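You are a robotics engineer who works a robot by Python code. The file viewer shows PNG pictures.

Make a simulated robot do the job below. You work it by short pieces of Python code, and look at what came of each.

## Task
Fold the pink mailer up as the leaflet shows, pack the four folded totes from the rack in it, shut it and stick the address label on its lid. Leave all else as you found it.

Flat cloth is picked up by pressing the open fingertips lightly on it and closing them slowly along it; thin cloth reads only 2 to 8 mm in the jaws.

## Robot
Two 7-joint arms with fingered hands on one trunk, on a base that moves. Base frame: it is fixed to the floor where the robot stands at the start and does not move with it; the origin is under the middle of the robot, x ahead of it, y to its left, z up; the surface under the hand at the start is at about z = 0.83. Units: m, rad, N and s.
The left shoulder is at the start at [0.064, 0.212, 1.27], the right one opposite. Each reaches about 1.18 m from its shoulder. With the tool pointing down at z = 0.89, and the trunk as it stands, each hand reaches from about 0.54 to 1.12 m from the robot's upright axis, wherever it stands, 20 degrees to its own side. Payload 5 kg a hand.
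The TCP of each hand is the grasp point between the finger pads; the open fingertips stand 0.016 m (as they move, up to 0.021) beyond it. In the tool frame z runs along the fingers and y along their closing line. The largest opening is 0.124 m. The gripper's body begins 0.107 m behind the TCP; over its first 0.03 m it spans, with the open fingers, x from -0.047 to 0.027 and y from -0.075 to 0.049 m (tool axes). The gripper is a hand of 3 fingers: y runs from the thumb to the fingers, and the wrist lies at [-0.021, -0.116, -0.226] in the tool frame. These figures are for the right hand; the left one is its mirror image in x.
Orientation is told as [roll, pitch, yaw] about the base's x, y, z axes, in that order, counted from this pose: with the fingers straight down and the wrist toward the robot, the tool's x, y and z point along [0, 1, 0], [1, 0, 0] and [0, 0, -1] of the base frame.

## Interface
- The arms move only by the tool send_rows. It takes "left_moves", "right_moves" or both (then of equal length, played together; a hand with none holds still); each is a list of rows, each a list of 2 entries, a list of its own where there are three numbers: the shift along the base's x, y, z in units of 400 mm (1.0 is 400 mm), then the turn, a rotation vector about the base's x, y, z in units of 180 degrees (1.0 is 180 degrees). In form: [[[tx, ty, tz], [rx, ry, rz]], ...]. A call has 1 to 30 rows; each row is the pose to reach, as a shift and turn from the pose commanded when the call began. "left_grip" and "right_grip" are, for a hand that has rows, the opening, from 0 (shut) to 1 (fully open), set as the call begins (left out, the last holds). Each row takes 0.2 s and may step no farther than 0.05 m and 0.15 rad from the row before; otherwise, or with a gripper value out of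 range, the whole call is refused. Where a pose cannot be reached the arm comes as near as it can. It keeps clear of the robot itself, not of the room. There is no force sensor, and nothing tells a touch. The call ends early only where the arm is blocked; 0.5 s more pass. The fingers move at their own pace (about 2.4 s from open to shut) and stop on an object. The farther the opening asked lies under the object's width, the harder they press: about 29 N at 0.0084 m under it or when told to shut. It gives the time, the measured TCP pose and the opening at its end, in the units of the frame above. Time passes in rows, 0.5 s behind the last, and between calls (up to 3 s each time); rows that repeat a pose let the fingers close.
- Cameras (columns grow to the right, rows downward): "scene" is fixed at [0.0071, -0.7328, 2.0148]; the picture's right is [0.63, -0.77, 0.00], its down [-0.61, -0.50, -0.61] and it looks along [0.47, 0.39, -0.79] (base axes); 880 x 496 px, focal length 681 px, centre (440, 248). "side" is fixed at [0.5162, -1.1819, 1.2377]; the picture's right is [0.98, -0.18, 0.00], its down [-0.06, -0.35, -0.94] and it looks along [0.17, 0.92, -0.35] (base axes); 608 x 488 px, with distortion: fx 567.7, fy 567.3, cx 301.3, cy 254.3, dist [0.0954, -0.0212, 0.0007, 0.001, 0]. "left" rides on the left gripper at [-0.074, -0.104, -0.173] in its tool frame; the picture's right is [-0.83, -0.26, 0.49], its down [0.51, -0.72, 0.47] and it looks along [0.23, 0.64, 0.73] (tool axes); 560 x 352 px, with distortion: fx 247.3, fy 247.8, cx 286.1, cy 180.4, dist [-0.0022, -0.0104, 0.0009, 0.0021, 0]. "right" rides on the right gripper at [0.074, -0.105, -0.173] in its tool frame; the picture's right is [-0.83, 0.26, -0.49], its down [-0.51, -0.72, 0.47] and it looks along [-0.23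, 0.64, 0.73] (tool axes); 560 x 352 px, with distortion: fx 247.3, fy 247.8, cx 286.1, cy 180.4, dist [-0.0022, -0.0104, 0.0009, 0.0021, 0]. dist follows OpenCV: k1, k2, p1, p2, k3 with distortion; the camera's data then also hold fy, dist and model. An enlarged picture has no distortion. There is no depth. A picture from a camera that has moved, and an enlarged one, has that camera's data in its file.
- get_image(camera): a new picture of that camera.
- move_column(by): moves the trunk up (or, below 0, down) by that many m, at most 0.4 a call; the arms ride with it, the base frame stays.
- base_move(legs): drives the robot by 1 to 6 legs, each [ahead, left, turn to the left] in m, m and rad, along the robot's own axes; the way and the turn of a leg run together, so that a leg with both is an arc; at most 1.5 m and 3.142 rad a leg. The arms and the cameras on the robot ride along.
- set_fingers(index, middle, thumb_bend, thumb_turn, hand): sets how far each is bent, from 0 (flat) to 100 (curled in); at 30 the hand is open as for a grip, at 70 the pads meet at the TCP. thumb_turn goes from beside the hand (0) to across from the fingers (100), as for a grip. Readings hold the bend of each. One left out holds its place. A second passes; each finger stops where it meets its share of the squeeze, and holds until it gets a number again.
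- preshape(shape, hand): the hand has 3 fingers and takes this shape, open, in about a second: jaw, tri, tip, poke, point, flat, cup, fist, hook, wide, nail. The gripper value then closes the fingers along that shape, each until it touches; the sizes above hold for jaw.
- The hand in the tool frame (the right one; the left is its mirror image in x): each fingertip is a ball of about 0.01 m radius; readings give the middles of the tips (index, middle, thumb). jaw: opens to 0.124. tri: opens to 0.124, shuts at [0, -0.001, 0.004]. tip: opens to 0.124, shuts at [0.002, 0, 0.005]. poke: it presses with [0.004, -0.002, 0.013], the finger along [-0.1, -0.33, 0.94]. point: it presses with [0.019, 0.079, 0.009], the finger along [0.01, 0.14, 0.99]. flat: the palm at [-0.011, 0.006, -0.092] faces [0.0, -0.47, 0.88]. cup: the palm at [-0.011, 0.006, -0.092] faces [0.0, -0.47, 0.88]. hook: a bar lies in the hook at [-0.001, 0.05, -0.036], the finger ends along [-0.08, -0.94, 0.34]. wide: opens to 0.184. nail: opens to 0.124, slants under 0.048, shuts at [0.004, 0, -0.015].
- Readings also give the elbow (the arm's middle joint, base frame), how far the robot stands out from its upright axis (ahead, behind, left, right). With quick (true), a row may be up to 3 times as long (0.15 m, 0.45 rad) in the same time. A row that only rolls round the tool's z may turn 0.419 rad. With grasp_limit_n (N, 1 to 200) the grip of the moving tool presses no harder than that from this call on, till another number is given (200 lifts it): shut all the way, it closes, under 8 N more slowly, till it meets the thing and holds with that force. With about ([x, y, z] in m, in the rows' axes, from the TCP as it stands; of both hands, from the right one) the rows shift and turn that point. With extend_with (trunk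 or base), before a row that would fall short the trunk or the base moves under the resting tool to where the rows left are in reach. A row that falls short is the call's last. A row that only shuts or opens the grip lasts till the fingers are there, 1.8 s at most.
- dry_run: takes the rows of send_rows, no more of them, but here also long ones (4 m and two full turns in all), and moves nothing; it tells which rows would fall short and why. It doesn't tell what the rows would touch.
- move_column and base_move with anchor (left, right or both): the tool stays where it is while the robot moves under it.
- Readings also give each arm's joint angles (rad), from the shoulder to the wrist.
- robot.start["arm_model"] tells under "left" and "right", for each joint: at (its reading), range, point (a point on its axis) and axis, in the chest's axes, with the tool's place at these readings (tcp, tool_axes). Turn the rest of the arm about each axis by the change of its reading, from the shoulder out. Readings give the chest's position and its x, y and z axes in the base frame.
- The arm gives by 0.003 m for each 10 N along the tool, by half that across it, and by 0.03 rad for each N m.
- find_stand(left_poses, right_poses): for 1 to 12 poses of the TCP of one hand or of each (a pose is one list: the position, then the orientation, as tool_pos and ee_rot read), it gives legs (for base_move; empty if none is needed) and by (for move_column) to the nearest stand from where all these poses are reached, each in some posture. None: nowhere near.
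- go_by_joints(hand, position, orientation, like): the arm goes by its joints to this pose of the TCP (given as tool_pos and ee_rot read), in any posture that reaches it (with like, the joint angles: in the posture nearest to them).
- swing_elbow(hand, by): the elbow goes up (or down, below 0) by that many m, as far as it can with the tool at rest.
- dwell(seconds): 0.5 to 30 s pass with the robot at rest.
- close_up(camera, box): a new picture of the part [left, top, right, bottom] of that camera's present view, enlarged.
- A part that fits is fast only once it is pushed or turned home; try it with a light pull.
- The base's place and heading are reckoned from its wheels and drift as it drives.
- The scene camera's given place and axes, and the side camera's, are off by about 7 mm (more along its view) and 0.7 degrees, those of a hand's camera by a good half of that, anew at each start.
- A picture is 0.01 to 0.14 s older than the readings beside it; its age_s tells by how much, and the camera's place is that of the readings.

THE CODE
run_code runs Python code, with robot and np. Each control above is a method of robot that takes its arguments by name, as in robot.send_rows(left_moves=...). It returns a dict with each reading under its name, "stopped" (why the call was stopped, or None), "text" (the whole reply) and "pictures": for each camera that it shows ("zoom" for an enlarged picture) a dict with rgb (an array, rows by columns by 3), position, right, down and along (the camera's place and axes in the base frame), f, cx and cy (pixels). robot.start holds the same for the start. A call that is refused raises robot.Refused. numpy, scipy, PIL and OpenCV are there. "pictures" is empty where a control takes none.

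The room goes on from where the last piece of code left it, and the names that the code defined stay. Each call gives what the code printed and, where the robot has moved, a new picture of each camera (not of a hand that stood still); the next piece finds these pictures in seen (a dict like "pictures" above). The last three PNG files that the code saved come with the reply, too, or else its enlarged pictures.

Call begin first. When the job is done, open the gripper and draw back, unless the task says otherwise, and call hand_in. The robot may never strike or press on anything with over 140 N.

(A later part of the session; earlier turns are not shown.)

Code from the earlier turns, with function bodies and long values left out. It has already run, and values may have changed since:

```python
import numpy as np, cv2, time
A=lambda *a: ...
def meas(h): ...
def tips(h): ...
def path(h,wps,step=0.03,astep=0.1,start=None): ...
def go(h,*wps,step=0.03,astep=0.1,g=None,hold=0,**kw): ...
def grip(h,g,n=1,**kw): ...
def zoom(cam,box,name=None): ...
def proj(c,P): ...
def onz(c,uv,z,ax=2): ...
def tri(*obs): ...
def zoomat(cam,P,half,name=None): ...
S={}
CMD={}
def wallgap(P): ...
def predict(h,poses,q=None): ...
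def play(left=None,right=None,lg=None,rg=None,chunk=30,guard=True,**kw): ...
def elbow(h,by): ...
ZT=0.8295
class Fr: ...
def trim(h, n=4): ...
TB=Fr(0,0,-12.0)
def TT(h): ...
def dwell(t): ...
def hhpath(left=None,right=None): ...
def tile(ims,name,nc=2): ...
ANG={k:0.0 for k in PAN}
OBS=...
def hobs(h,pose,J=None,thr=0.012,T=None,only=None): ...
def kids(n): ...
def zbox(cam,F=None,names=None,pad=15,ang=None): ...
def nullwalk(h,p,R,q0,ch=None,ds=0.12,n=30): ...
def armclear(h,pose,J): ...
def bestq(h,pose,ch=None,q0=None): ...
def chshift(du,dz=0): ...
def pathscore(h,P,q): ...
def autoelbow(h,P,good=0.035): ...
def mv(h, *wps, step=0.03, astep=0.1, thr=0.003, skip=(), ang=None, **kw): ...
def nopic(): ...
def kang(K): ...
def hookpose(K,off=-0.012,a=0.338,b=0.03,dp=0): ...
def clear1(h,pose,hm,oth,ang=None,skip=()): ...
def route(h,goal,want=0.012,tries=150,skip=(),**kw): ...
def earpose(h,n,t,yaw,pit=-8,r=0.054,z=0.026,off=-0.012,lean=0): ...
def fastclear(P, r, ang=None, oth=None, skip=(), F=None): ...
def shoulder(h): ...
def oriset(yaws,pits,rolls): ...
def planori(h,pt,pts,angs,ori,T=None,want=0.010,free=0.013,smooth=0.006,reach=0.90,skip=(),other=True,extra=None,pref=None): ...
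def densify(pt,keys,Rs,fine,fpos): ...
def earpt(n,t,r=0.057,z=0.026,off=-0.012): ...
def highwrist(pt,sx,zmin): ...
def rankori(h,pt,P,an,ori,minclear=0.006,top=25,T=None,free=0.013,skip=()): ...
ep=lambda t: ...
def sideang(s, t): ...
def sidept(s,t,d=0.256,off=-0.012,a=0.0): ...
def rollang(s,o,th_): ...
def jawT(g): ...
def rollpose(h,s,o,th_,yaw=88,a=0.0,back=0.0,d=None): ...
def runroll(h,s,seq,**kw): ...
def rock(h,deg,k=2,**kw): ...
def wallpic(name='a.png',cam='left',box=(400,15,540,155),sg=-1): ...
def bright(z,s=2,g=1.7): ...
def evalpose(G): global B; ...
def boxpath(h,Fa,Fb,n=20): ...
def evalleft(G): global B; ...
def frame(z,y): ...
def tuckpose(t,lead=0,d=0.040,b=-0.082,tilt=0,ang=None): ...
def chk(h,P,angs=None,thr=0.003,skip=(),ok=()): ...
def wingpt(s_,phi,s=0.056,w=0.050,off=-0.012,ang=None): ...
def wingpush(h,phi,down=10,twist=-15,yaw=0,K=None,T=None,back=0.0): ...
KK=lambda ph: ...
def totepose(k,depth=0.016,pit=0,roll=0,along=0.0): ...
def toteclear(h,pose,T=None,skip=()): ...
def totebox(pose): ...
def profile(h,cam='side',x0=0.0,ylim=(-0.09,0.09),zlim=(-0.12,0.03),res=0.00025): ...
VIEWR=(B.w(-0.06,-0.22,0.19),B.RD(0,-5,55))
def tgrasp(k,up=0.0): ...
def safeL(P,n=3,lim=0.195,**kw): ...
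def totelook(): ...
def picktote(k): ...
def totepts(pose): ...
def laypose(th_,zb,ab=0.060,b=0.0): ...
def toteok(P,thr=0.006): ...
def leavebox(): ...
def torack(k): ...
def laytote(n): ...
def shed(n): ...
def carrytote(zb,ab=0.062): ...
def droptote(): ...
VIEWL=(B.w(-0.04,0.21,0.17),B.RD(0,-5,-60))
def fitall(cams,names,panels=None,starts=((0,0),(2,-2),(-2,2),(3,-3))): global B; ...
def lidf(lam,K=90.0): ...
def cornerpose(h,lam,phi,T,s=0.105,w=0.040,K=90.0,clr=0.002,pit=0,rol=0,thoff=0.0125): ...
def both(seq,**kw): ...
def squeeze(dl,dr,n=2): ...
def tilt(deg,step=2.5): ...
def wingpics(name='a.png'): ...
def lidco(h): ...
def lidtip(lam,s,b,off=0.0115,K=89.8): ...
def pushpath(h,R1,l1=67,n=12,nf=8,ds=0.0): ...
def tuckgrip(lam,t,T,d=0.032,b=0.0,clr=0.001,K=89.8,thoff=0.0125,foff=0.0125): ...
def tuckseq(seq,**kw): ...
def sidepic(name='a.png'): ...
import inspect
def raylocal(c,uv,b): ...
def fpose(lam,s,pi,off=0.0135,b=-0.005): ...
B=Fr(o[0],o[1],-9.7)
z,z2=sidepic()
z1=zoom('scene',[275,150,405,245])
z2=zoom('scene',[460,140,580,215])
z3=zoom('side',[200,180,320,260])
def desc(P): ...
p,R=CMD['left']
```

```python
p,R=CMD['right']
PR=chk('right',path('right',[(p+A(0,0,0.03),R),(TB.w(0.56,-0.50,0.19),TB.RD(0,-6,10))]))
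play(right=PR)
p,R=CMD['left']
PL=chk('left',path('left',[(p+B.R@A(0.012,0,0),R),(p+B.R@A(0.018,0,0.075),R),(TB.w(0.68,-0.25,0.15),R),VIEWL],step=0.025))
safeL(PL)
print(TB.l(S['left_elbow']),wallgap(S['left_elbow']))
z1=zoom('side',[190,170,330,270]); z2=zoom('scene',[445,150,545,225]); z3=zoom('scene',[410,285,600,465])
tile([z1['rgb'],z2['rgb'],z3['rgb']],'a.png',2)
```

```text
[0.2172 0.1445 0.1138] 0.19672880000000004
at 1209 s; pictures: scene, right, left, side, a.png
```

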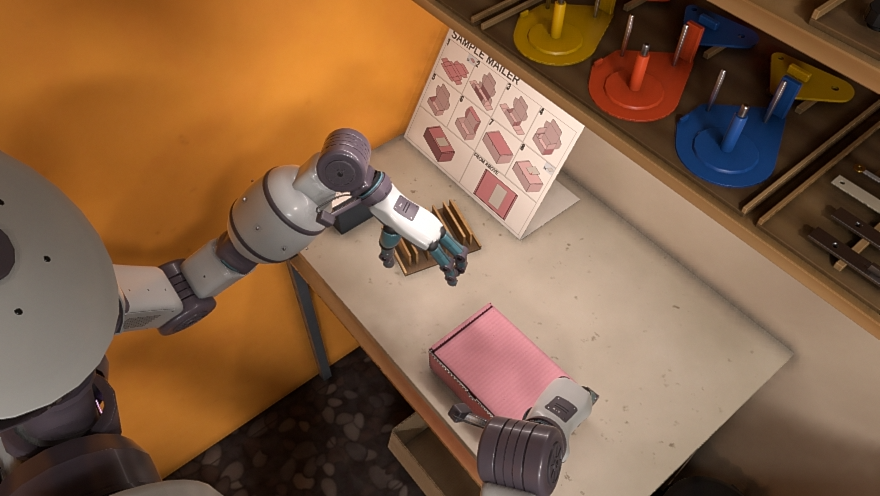

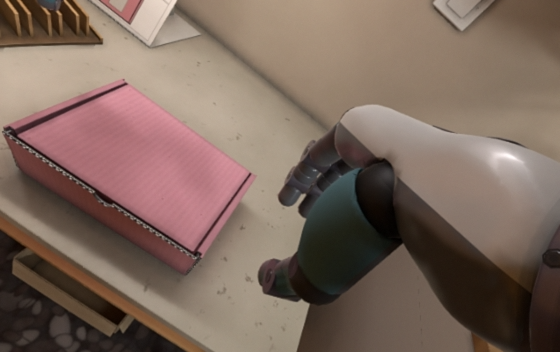

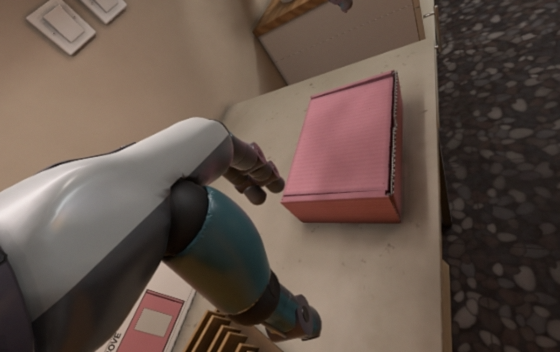

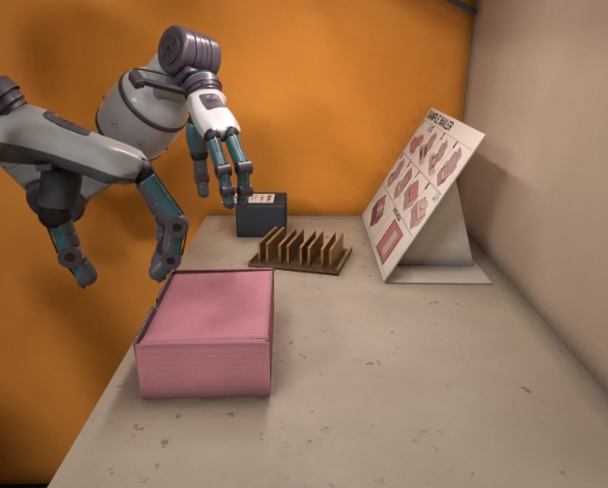

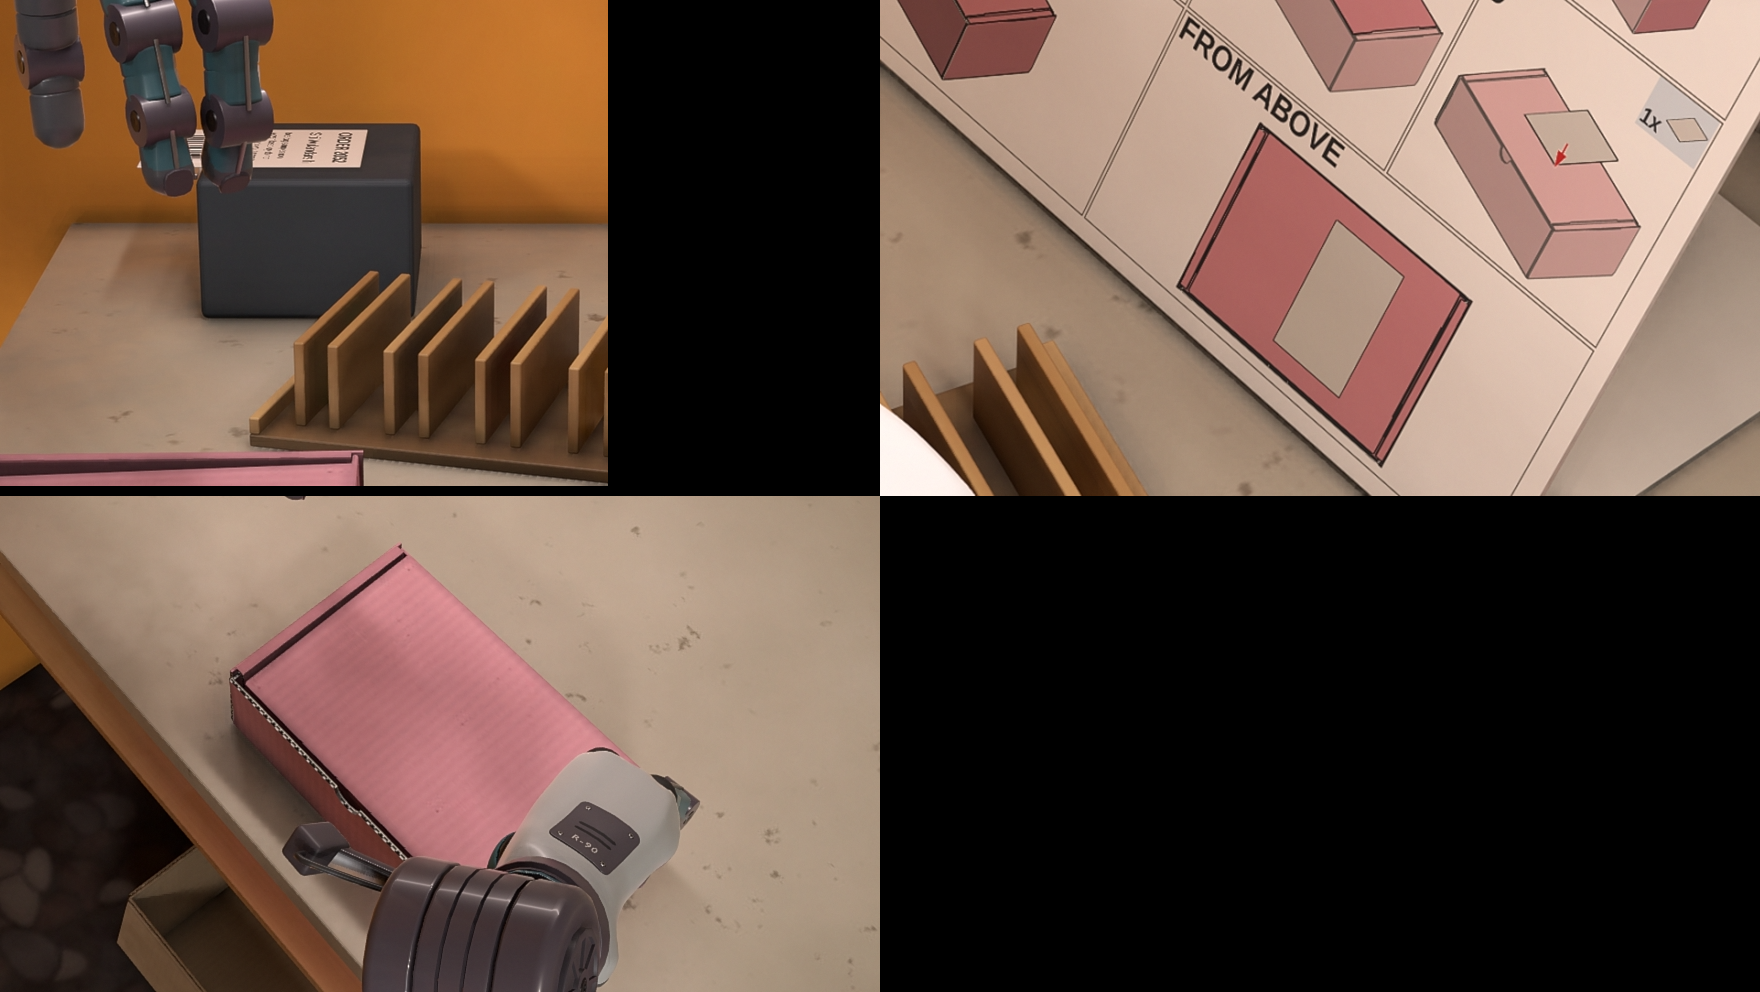

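```python
import cv2
from PIL import Image
zl=zoom('scene',[465,160,530,228]); im=zl['rgb']; print(im.shape)
Image.fromarray(im).save('b.png')
src=np.float32([[380,123],[592,300],[502,465],[297,287]])
dst=np.float32([[-118,78],[118,78],[118,-82],[-118,-82]])
H=cv2.getPerspectiveTransform(src,dst)
print(cv2.perspectiveTransform(np.float32([[[457,220],[524,277],[459,397],[393,340]]]),H).round(1))
k=3.2
dst2=np.float32([[(x+150)*k,(120-y)*k] for x,y in dst])
W=cv2.warpPerspective(z2['rgb'],cv2.getPerspectiveTransform(src,dst2),(int(300*k),int(230*k)),flags=cv2.INTER_CUBIC)
Image.fromarray(W).save('a.png')
```

```text
(496, 880, 3)
[[[-17.3  56.2]
  [ 57.5  55.7]
  [ 56.9 -61.3]
  [-18.4 -61.3]]]
at 1209 s; pictures: b.png, a.png
```

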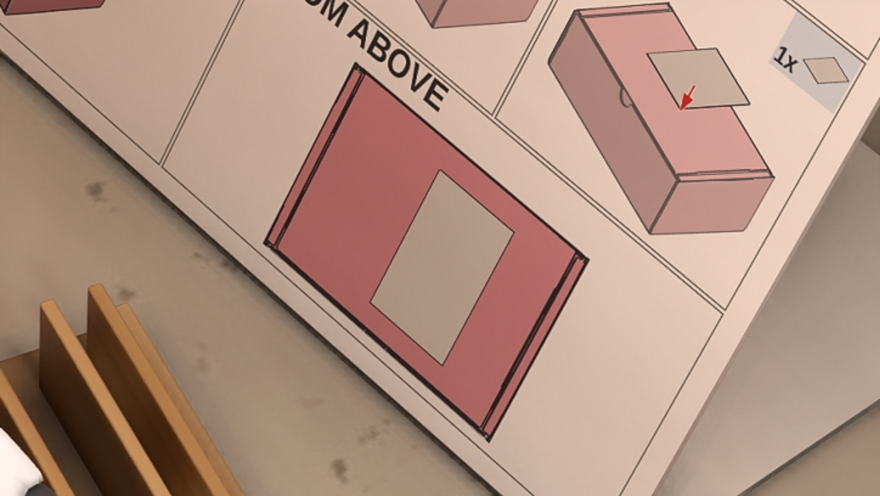

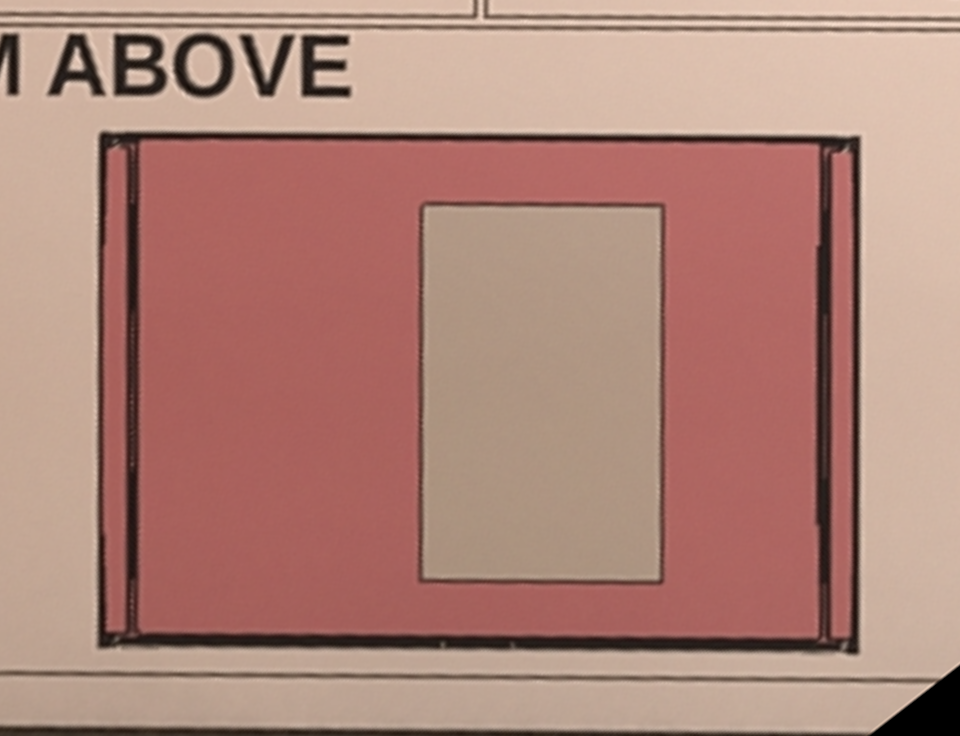

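```python
zs=zoom('scene',[275,150,405,245]); zd=z1
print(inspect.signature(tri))
for n,a,b in (('FR',(562,208),(360,167)),('FL',(460,107),(367,130)),('NR',(333,339),(137,167)),('boxNRbot',(448,441),(203,316)),('boxFRbot',(654,322),(411,316))):
    r=tri((zs,a),(zd,b)); P=r[0] if isinstance(r,tuple) else r
    print(n,TB.l(P).round(4), r[1] if isinstance(r,tuple) else '')
for n,a in (('FL',(460,107)),('FR',(562,208)),('NR',(333,339)),('NL',(233,231)),('barR',(413,322)),('barR2',(400,329)),('barL',(268,190)),('dFL',(487,58)),('dFR',(645,207)),('dNR',(430,328)),('dNL',(277,165))):
    print(n,TB.l(onz(zs,a,ZT+0.076)).round(4))
print(TB.l(onz(zs,(42,312),ZT)).round(4), TB.l(onz(zs,(190,480),ZT)).round(4))
```

```text
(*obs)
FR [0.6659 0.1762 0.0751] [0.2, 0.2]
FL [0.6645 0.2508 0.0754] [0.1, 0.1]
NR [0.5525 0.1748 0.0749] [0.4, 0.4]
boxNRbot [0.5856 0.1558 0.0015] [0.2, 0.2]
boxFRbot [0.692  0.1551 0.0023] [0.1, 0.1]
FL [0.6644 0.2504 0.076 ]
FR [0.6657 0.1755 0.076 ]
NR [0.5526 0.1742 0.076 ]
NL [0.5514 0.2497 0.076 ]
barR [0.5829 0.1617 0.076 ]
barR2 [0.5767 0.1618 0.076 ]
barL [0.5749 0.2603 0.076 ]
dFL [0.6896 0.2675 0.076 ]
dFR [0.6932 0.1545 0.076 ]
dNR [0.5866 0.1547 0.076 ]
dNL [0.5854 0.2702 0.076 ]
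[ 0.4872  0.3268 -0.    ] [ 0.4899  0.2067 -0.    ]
at 1209 s; pictures: 1675_zoom.png
```

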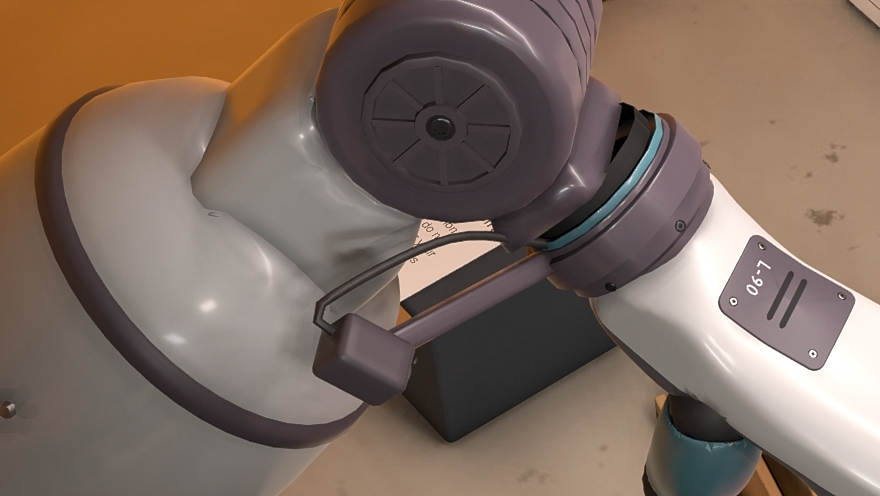

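```python
OBS['printer']=((0.583,0.153,0),(0.695,0.272,0.074)); OBS['bar']=((0.575,0.16,0.066),(0.586,0.262,0.0745))
LAB=Fr(*TB.w(0.552,0.2122,0)[:2],-12+0.65); LZ=0.0752
print(bestq('left',VIEWL)); print(predict('left',[CMD['left']])[0]); print(hobs('left',CMD['left'],predict('left',[CMD['left']])[0][3],thr=0.05))
for h in ('left','right'):
    print(h,[np.round(j['range'],2).tolist() for j in robot.start['arm_model'][h]['joints']] if 'joints' in robot.start['arm_model'][h] else robot.start['arm_model'][h].keys())
```

```text
(array([ 0.5749,  0.3617, -0.042 ,  2.1103,  0.9194, -1.7092, -0.4298]), 0.2979574448886142, 0.1603, 0.23772261441519194, array([0.2353, 0.0558, 0.9249]))
(array([ 0.5823,  0.4538, -0.1052,  2.1103,  0.9735, -1.6287, -0.3716]), np.float64(4.974720248526698e-16), 0.37841461597865345, array([[ 0.0056, -0.1425,  1.3411],
       [ 0.0276, -0.0616,  1.3411],
       [ 0.0826, -0.0113,  1.2184],
       [ 0.2434,  0.0935,  0.9416],
       [ 0.3533,  0.031 ,  1.0142],
       [ 0.5263, -0.1115,  1.2141],
       [ 0.5399, -0.1457,  1.1732]]))
[]
left dict_keys(['at', 'range', 'point', 'axis', 'slides', 'tcp', 'tool_axes'])
right dict_keys(['at', 'range', 'point', 'axis', 'slides', 'tcp', 'tool_axes'])
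at 1209 s; pictures: none, as the robot has not moved
```

```python
print(np.round(robot.start['arm_model']['left']['range'],2).tolist()); print(np.round(robot.start['arm_model']['right']['range'],2).tolist())
def pinchR(F,yaw,dn,up=1):
    c,s=np.cos(np.radians(yaw)),np.sin(np.radians(yaw)); cd,sd=np.cos(np.radians(dn)),np.sin(np.radians(dn))
    z=A(c*cd,s*cd,-sd); y=up*A(c*sd,s*sd,cd); x=np.cross(y,z); return F.R@np.c_[x,y,z]
def Ry(deg):
    c,s=np.cos(np.radians(deg)),np.sin(np.radians(deg)); return np.array([[c,0,s],[0,1,0],[-s,0,c]])
def placepose(G,tilt,a=0.0575,b=-0.020,z=0.0765):
    # G: grasp pose; label far-edge middle goes to (a,b,z) in B, near end raised by tilt
    pl=LAB.R.T@(G[0]-LAB.w(0.113,0,LZ)); Rl=LAB.R.T@G[1]; Q=B.R@Ry(tilt)
    return (B.w(a,b,z)+Q@pl,Q@Rl)
for h in ('left','right'):
  for up in (1,-1):
    for yaw in ((0,15,30) if h=='left' else (15,30,45,60)):
        R=pinchR(LAB,yaw,5,up); G=(LAB.w(0.009,0,LZ)-R@A(0,0,0.0045),R); Pp=placepose(G,22)
        out=[]
        for P in (G,Pp):
            r=bestq(h,P)
            out.append(None if r is None else (round(float(r[1]),2),round(float(r[3]),2),TB.l(r[4]).round(2).tolist(),np.round(r[0][4:],1).tolist()))
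        print(h,up,yaw,out)
```

```text
[[-1.15, 2.97], [-0.4, 2.57], [-2.57, 2.57], [0.03, 2.51], [-2.86, 2.86], [-2.01, 2.01], [-3.0, 3.0]]
[[-1.15, 2.97], [-0.4, 2.57], [-2.57, 2.57], [0.03, 2.51], [-2.86, 2.86], [-2.01, 2.01], [-3.0, 3.0]]
left 1 0 [(0.64, 0.26, [-0.09, 0.08, 0.07], [-0.0, 0.7, 0.5]), (0.54, 0.26, [0.2, 0.08, 0.08], [-1.3, -1.3, 1.4])]
left 1 15 [(0.64, 0.27, [-0.1, 0.08, 0.07], [0.4, 0.7, -0.1]), (0.57, 0.35, [0.15, -0.01, 0.05], [-1.5, -1.4, 1.3])]
left 1 30 [(0.72, 0.24, [-0.09, 0.11, 0.08], [1.0, 0.9, -0.7]), (0.43, 0.42, [0.16, -0.07, 0.05], [-1.6, -1.6, 1.2])]
left -1 0 [(0.03, 0.13, [0.42, 0.21, 0.65], [-0.6, -1.1, -0.1]), (0.48, 0.3, [0.5, 0.04, 0.42], [0.8, -1.5, -1.2])]
left -1 15 [(0.26, 0.19, [-0.07, 0.16, 0.1], [0.2, -1.1, -2.7]), (0.43, 0.37, [0.52, -0.03, 0.46], [1.0, -1.6, -1.0])]
left -1 30 [(0.3, 0.22, [-0.04, 0.12, 0.07], [-0.1, -1.3, -2.5]), (0.4, 0.45, [0.52, -0.11, 0.54], [1.3, -1.5, -0.8])]
right 1 15 [(0.01, 0.62, [0.23, -0.27, 0.13], [-1.8, -1.3, 2.1]), (0.4, 0.94, [-0.07, -0.59, 0.05], [-1.1, -0.1, 1.4])]
right 1 30 [(0.14, 0.67, [0.26, -0.33, 0.12], [1.3, 1.1, -0.9]), (0.48, 0.86, [-0.07, -0.52, 0.04], [-1.4, 0.4, 1.8])]
right 1 45 [(0.22, 0.71, [0.27, -0.37, 0.12], [1.1, 0.9, -0.6]), (0.59, 0.92, [-0.03, -0.58, 0.04], [-1.1, 0.6, 1.8])]
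right 1 60 [(0.26, 0.73, [0.31, -0.39, 0.14], [0.9, 0.9, -0.2]), (0.66, 0.94, [0.02, -0.6, 0.05], [2.2, -0.9, -1.4])]
right -1 15 [None, (0.11, 0.69, [0.09, -0.34, 0.06], [-0.1, -1.9, 2.8])]
right -1 30 [None, (0.08, 0.79, [0.11, -0.45, 0.04], [0.4, -1.9, 2.9])]
right -1 45 [None, (0.13, 0.89, [0.12, -0.54, 0.05], [0.7, -1.9, 2.8])]
right -1 60 [None, (0.26, 1.18, [0.32, -0.84, 0.54], [2.1, -0.4, 2.7])]
at 1209 s; pictures: none, as the robot has not moved
```

```python
YAW=10; RG=pinchR(LAB,YAW,4)
G=(LAB.w(0.0095,0,LZ)-RG@A(0.002,0,0.0045),RG)
pre=(G[0]-LAB.R@A(0.07,0.02,0)+A(0,0,0.02),RG)
W=[(TB.w(0.60,-0.10,0.19),TB.RD(0,-15,-25)),(TB.w(0.60,-0.03,0.19),TB.RD(0,-40,-10)),(TB.w(0.57,0.06,0.17),TB.RD(0,-65,0)),(TB.w(0.52,0.14,0.14),pinchR(LAB,5,8)),pre]
P=path('left',W,step=0.025,astep=0.08); o=predict('left',P)
for i in range(0,len(P),2): print(i,o[i][0].round(2).tolist(),round(float(o[i][1]),3),round(float(o[i][2]),2),TB.l(o[i][3][3]).round(2),round(wallgap(o[i][3][3]),2),TB.l(o[i][3][5]).round(2))
chk('left',P); print(len(P))
```

```text
0 [0.56, 0.45, -0.09, 2.14, 0.93, -1.61, -0.33] 0.0 0.38 [0.21 0.14 0.11] 0.2 [0.53 0.   0.38]
2 [0.51, 0.43, -0.05, 2.19, 0.84, -1.57, -0.24] 0.0 0.32 [0.19 0.13 0.1 ] 0.21 [0.5  0.   0.38]
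4 [0.47, 0.4, -0.03, 2.24, 0.73, -1.53, -0.15] 0.0 0.27 [0.18 0.12 0.09] 0.22 [0.48 0.   0.38]
6 [0.44, 0.37, -0.01, 2.29, 0.61, -1.51, -0.06] 0.0 0.22 [0.16 0.11 0.08] 0.23 [ 0.46 -0.    0.38]
8 [0.37, 0.34, 0.03, 2.33, 0.52, -1.42, -0.03] 0.0 0.18 [0.13 0.1  0.07] 0.24 [ 0.44 -0.    0.37]
10 [0.27, 0.31, 0.09, 2.36, 0.47, -1.25, -0.05] 0.0 0.15 [0.09 0.09 0.06] 0.25 [0.41 0.01 0.34]
12 [0.18, 0.26, 0.14, 2.38, 0.43, -1.08, -0.07] 0.0 0.13 [0.04 0.07 0.05] 0.27 [0.39 0.02 0.32]
14 [0.1, 0.21, 0.19, 2.38, 0.41, -0.89, -0.09] 0.0 0.13 [0.   0.05 0.05] 0.29 [0.37 0.03 0.29]
16 [-0.01, 0.19, 0.24, 2.36, 0.44, -0.62, -0.15] 0.0 0.16 [-0.05  0.05  0.05] 0.3 [0.35 0.05 0.25]
18 [-0.1, 0.19, 0.26, 2.31, 0.49, -0.35, -0.19] 0.0 0.21 [-0.09  0.05  0.06] 0.29 [0.33 0.07 0.2 ]
20 [-0.16, 0.21, 0.26, 2.24, 0.53, -0.07, -0.21] 0.0 0.28 [-0.12  0.06  0.07] 0.28 [0.32 0.08 0.16]
22 [-0.25, 0.28, 0.26, 2.14, 0.54, 0.26, -0.19] 0.0 0.37 [-0.15  0.1   0.1 ] 0.25 [0.3  0.11 0.11]
24 [-0.29, 0.31, 0.25, 2.03, 0.52, 0.55, -0.14] 0.0 0.49 [-0.16  0.11  0.11] 0.23 [0.28 0.14 0.06]
26 [-0.3, 0.31, 0.27, 1.93, 0.51, 0.7, -0.13] 0.0 0.58 [-0.17  0.11  0.11] 0.23 [0.26 0.16 0.02]
28
at 1209 s; pictures: none, as the robot has not moved
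```

```python
safeL(P,n=4,lg=0.28)
print(S['left_joint angles'],TB.l(S['left_elbow']).round(3),TT('left').round(4).tolist(),((meas('left')[0]-CMD['left'][0])*1000).round(1))
zd=zoomat('side',LAB.w(0.0,0,0.06),70); zs=zoomat('scene',LAB.w(0.0,0,0.06),75)
tile([bright(zd,1,1.2),zs['rgb']],'a.png',2)
```

```text
[-0.3, 0.267, 0.305, 1.883, 0.433, 0.75, -0.052] [-0.165  0.096  0.107] [[-0.0082, 0.027, 0.0053], [0.0152, 0.027, 0.0049], [0.0007, -0.028, 0.0038]] [-0.1  0.9  0.1]
at 1218 s; pictures: scene, left, side, a.png
```

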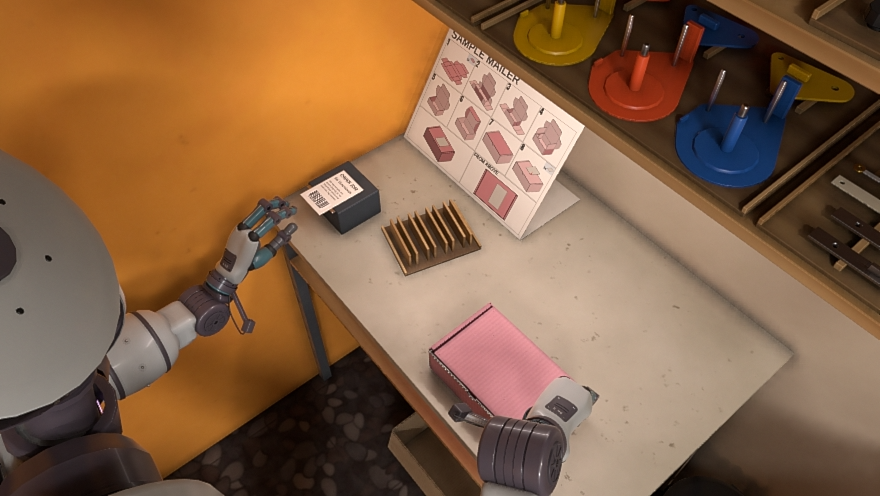

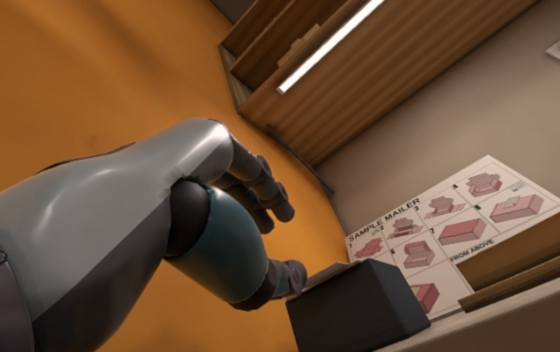

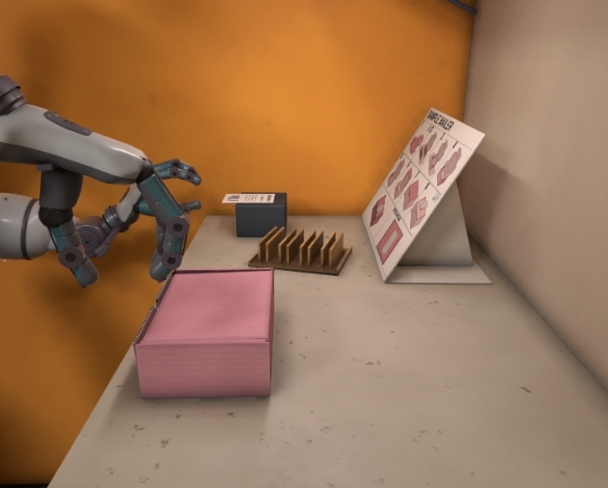

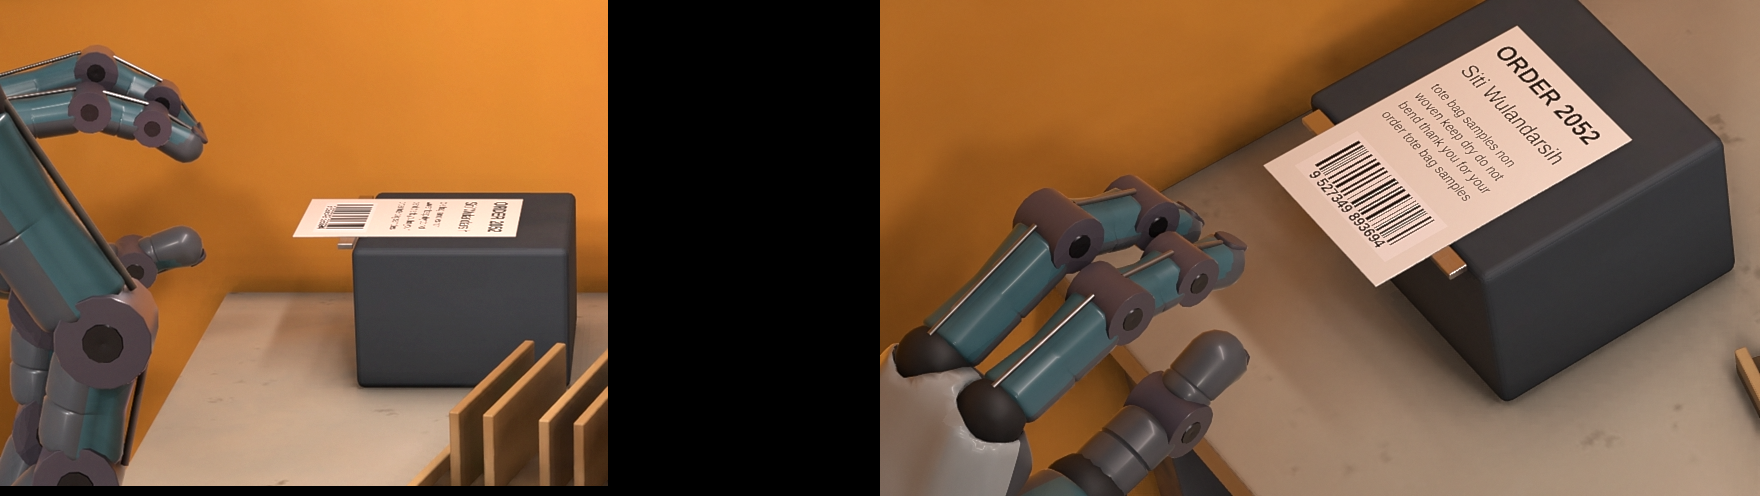

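```python
from PIL import ImageDraw
pre2=(G[0]-LAB.R@A(0.027,0.0,0),RG)
P=chk('left',path('left',[pre2],step=0.012)); play(left=P); trim('left',2)
def marks(c,pts=(),balls=(),lines=(),gain=1.2):
    im=Image.fromarray(np.clip(c['rgb'].astype(float)*gain,0,255).astype(np.uint8)); d=ImageDraw.Draw(im)
    for P in pts:
        u,v=proj(c,P); d.line([u-5,v,u+5,v],fill='lime'); d.line([u,v-5,u,v+5],fill='lime')
    for P in balls:
        u,v=proj(c,P); r=c['f']*0.01/((P-A(*c['position']))@A(*c['along'])); d.ellipse([u-r,v-r,u+r,v+r],outline='yellow')
    for L in lines:
        d.line([tuple(proj(c,P)) for P in L],fill='cyan')
    return np.array(im)
labq=[LAB.w(0,-0.0375,LZ),LAB.w(0.113,-0.0375,LZ),LAB.w(0.113,0.0375,LZ),LAB.w(0,0.0375,LZ)]
zd=zoomat('side',LAB.w(0.0,0,0.07),42); zs=zoomat('scene',LAB.w(0.0,0,0.07),55); zl=zoom('left',[230,190,400,330])
tile([marks(c,labq,tips('left')) for c in (zd,zs,zl)],'a.png',2)
print([LAB.l(t).round(4) for t in tips('left')])
```

```text
trim left [-0.7 -0.2  0.1] [ 0.08  0.23 -0.31]
Traceback (most recent call last):
  File "code228", line 15, in <module>
    tile([marks(c,labq,tips('left')) for c in (zd,zs,zl)],'a.png',2)
          ~~~~~^^^^^^^^^^^^^^^^^^^^^
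  File "code228", line 7, in marks
    u,v=proj(c,P); d.line([u-5,v,u+5,v],fill='lime'); d.line([u,v-5,u,v+5],fill='lime')
    ^^^
ValueError: not enough values to unpack (expected 2, got 1)
at 1221 s; pictures: scene, left, side, 1692_zoom.png, 1694_zoom.png, 1695_zoom.png
```

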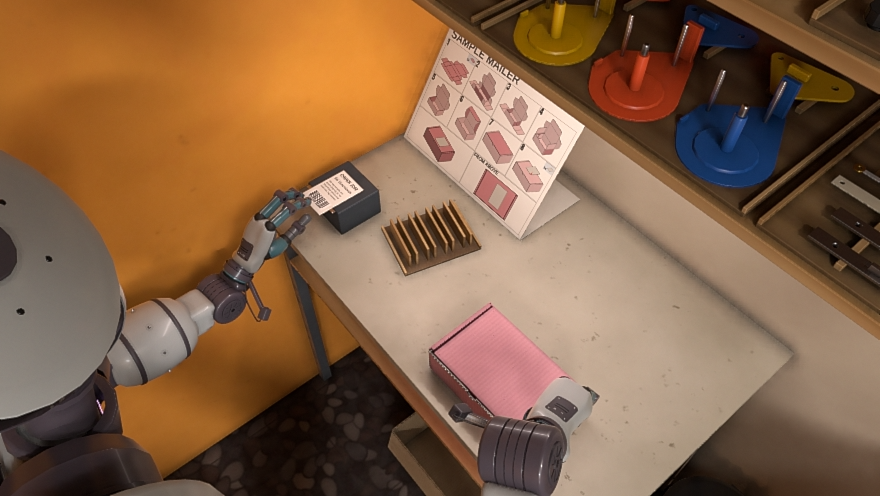

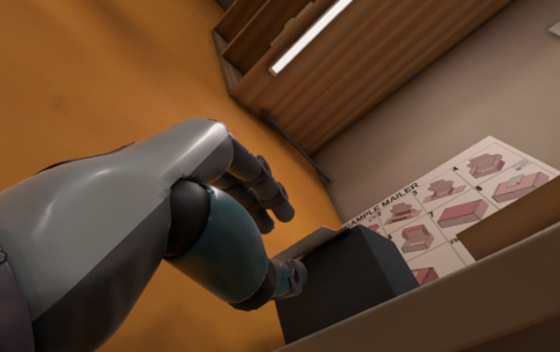

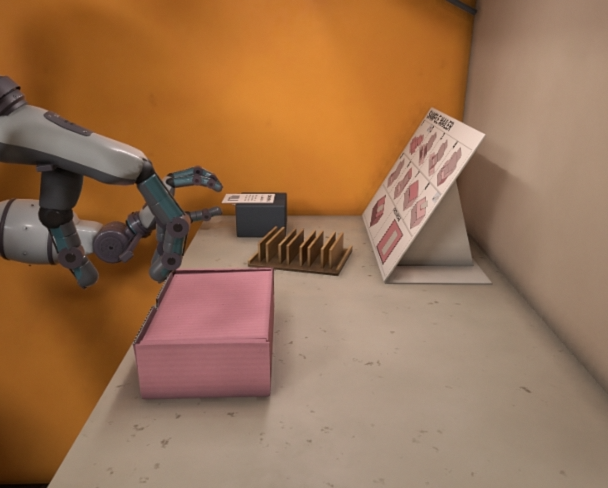

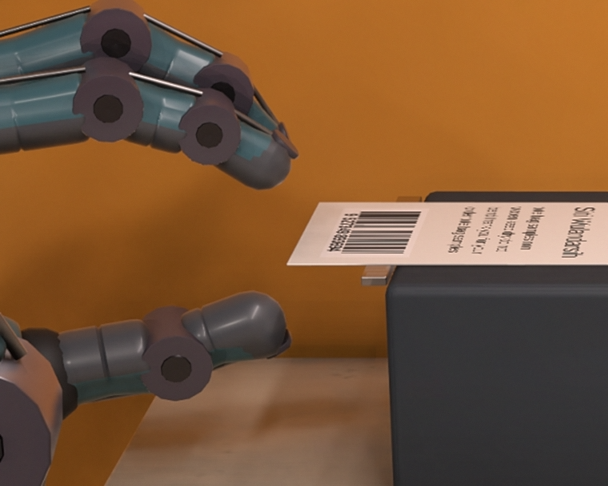

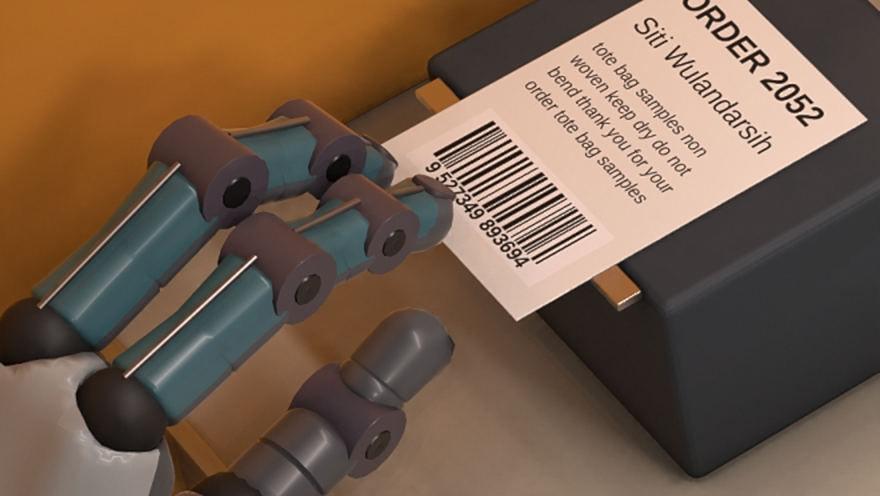

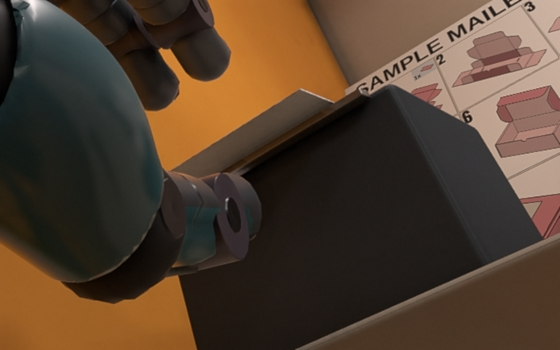

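```python
def pj(c,P): return tuple(float(x) for x in np.ravel(proj(c,P))[:2])
def marks(c,pts=(),balls=(),lines=(),gain=1.2):
    im=Image.fromarray(np.clip(c['rgb'].astype(float)*gain,0,255).astype(np.uint8)); d=ImageDraw.Draw(im)
    for P in pts:
        u,v=pj(c,P); d.line([u-5,v,u+5,v],fill='lime'); d.line([u,v-5,u,v+5],fill='lime')
    for P in balls:
        u,v=pj(c,P); r=c['f']*0.01/((P-np.array(c['position']))@np.array(c['along'])); d.ellipse([u-r,v-r,u+r,v+r],outline='yellow')
    for L in lines:
        d.line([pj(c,P) for P in L],fill='cyan')
    return np.array(im)
tile([marks(c,labq,tips('left')) for c in (zd,zs,zl)],'a.png',2)
print([LAB.l(t).round(4) for t in tips('left')])
```

```text
[array([-0.0139, -0.01  ,  0.1019]), array([-0.0183,  0.013 ,  0.102 ]), array([-0.0209, -0.0021,  0.0472])]
at 1221 s; pictures: a.png
```

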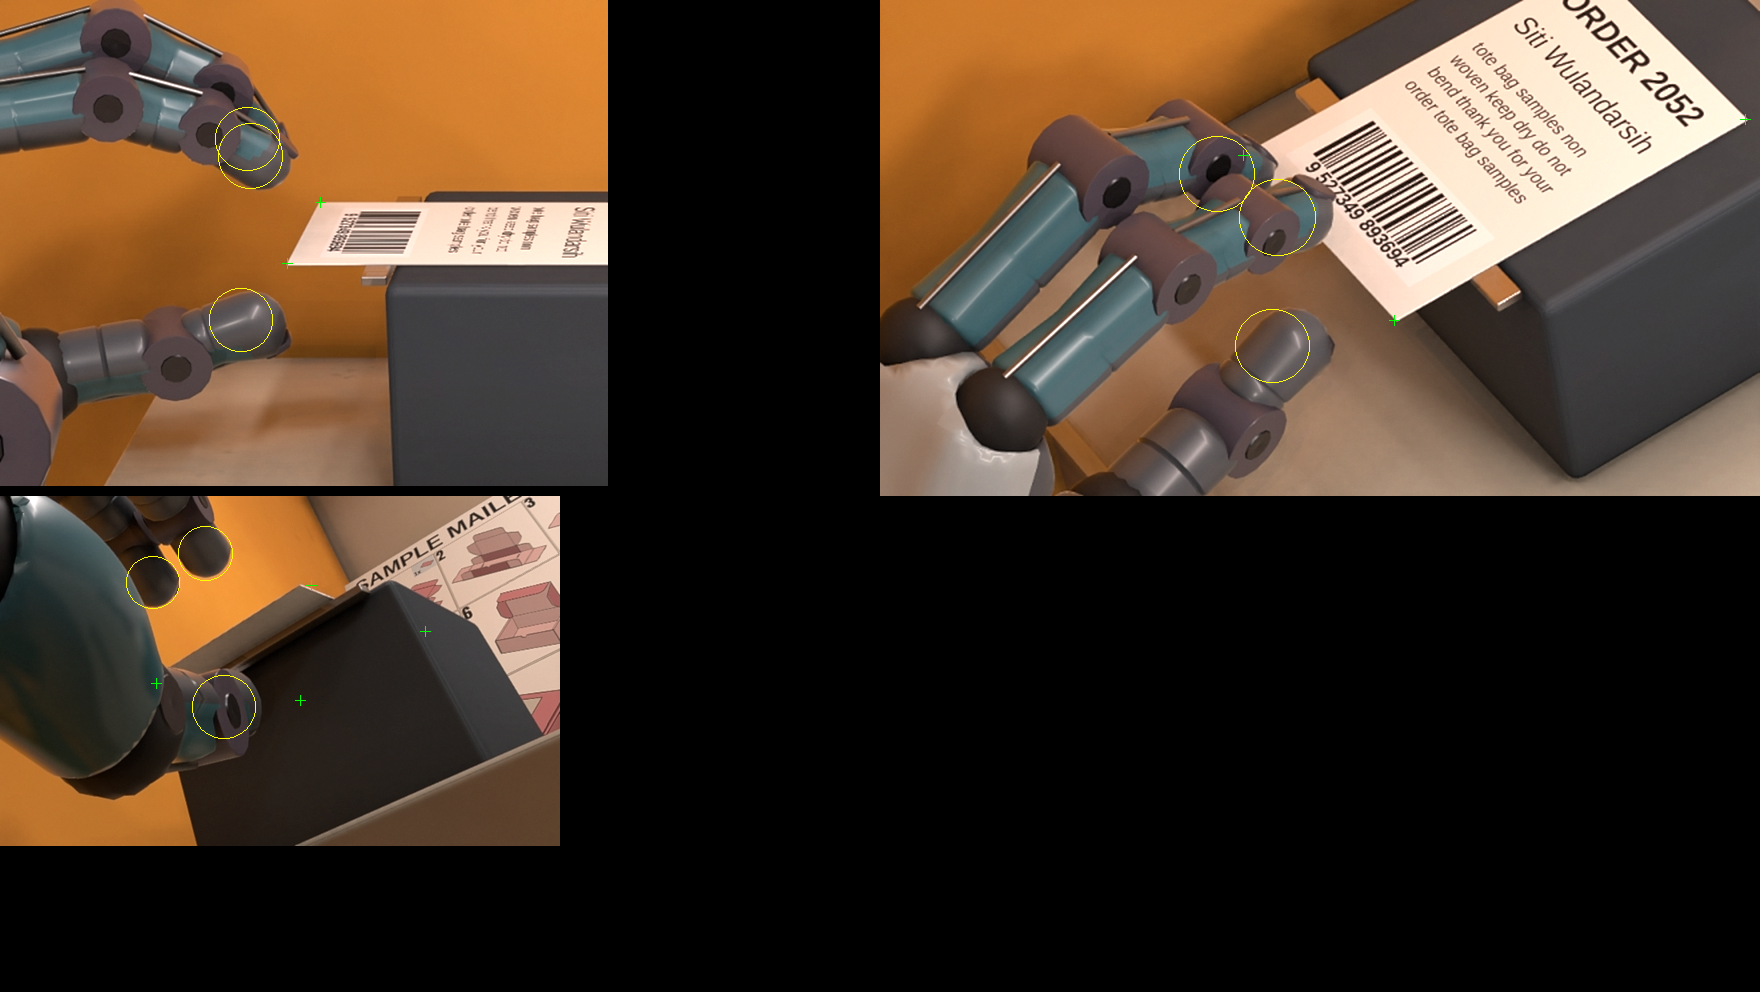

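```python
RG=pinchR(LAB,YAW,1)
G=(LAB.w(0.0105,0,LZ+0.0005)-RG@A(0.002,0,0.0045),RG)
o=predict('left',[G]); print(hobs('left',G,o[0][3],thr=0.02))
P=chk('left',path('left',[G],step=0.006,astep=0.03),ok=('bar',)); play(left=P); trim('left',2)
zd=zoomat('side',LAB.w(0.02,0,0.07),42); zs=zoomat('scene',LAB.w(0.02,0,0.07),55); zl=zoom('left',[230,170,400,310])
tile([marks(c,labq,tips('left')) for c in (zd,zs,zl)],'a.png',2)
print([LAB.l(t).round(4) for t in tips('left')])
```

```text
[('printer', 'thumb3', 10.9), ('bar', 'thumb3', 12.2)]
trim left [ 0.8 -0.7  0.6] [ 0.22 -0.19  0.14]
[array([ 0.014 , -0.0094,  0.1036]), array([0.0094, 0.0135, 0.1037]), array([ 0.0102, -0.0009,  0.0487])]
at 1223 s; pictures: scene, left, side, a.png
```

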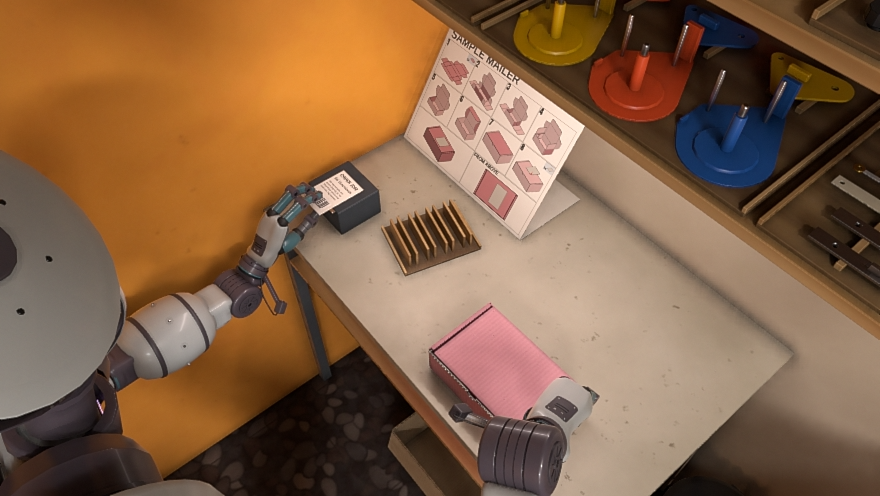

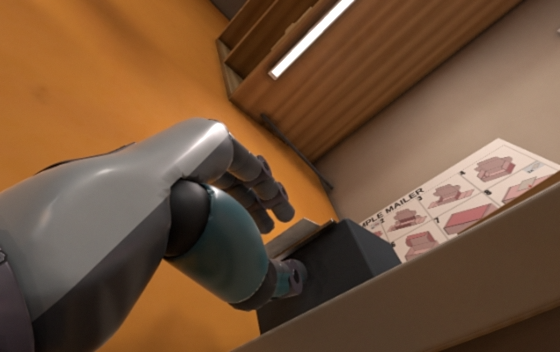

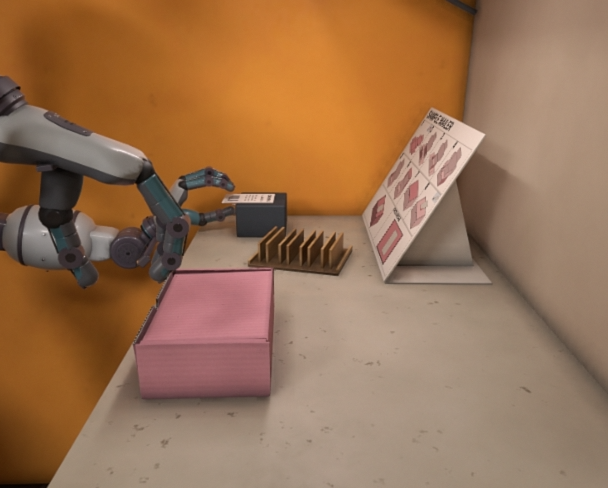

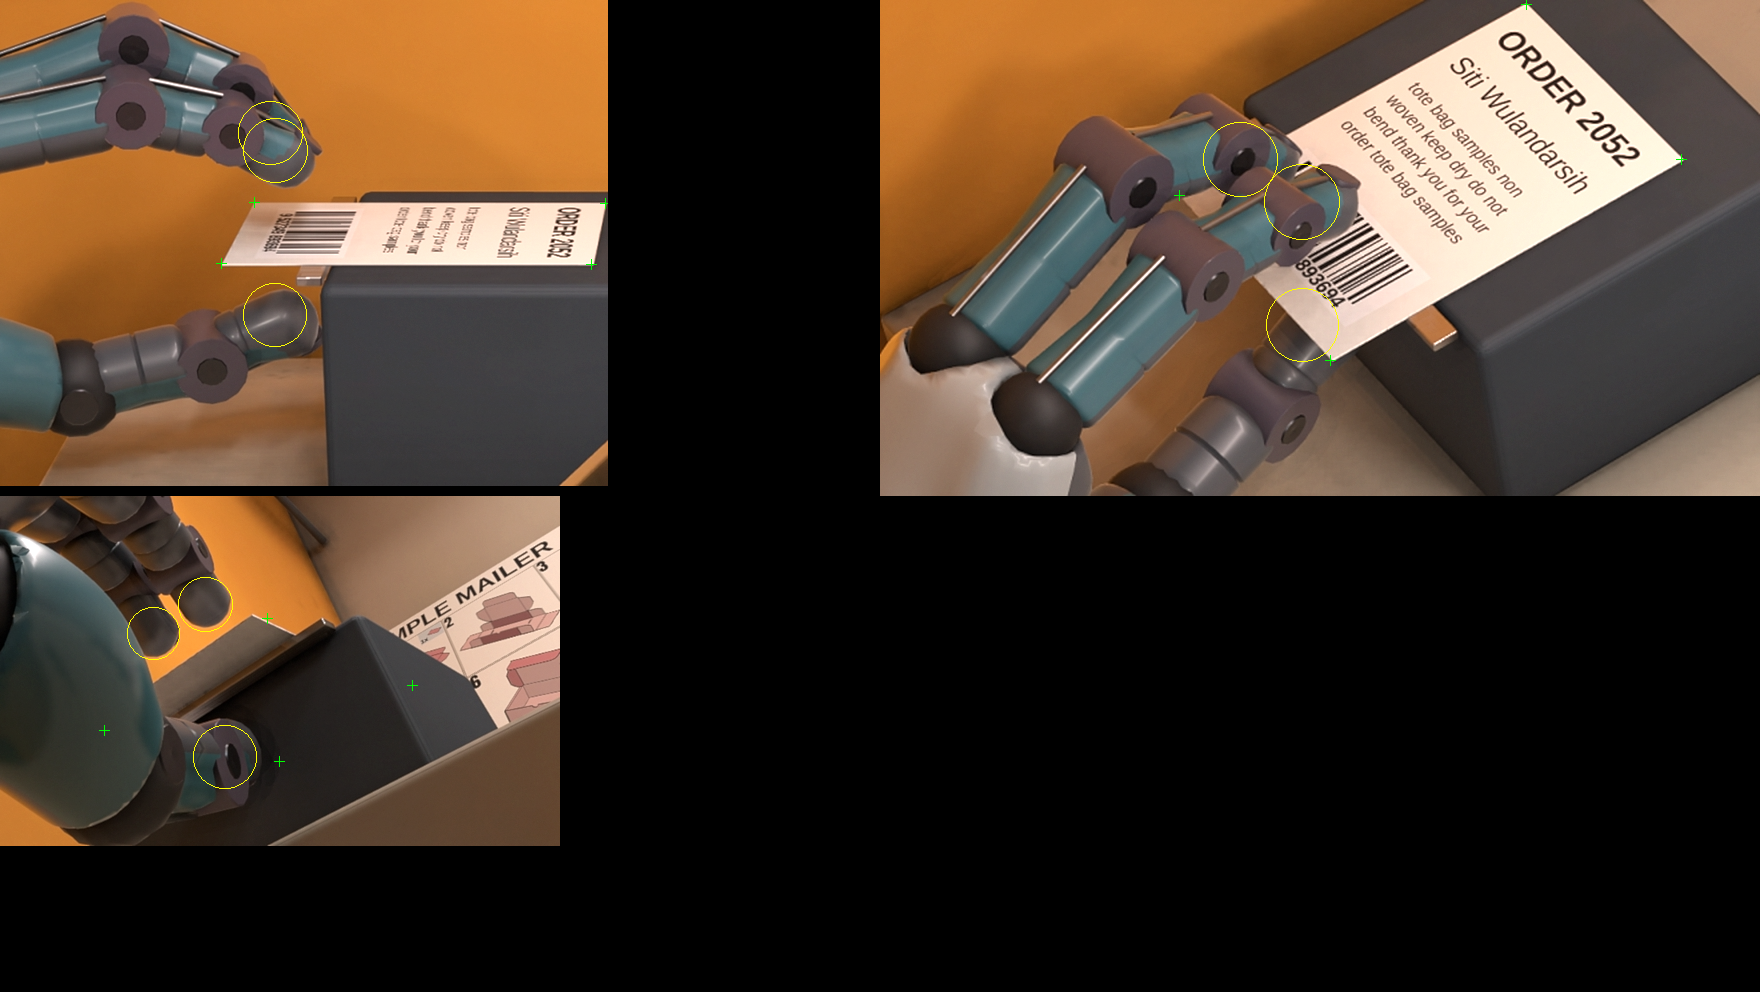

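```python
p,R=CMD['left']; go('left',(p-LAB.R@A(0.0022,0,0),R),step=0.002)
grip('left',0.09,4)
zd=zoomat('side',LAB.w(0.015,0,0.073),34); zs=zoomat('scene',LAB.w(0.02,0,0.07),55); zl=zoom('left',[240,180,370,290])
tile([marks(c,labq,tips('left')) for c in (zd,zs,zl)],'a.png',2)
print([LAB.l(t).round(4) for t in tips('left')],S['left_finger_gap'])
```

```text
[array([ 0.0145, -0.011 ,  0.0894]), array([0.0098, 0.0121, 0.0902]), array([ 0.0108, -0.003 ,  0.0575])] 0.0098
at 1226 s; pictures: scene, left, side, a.png
```

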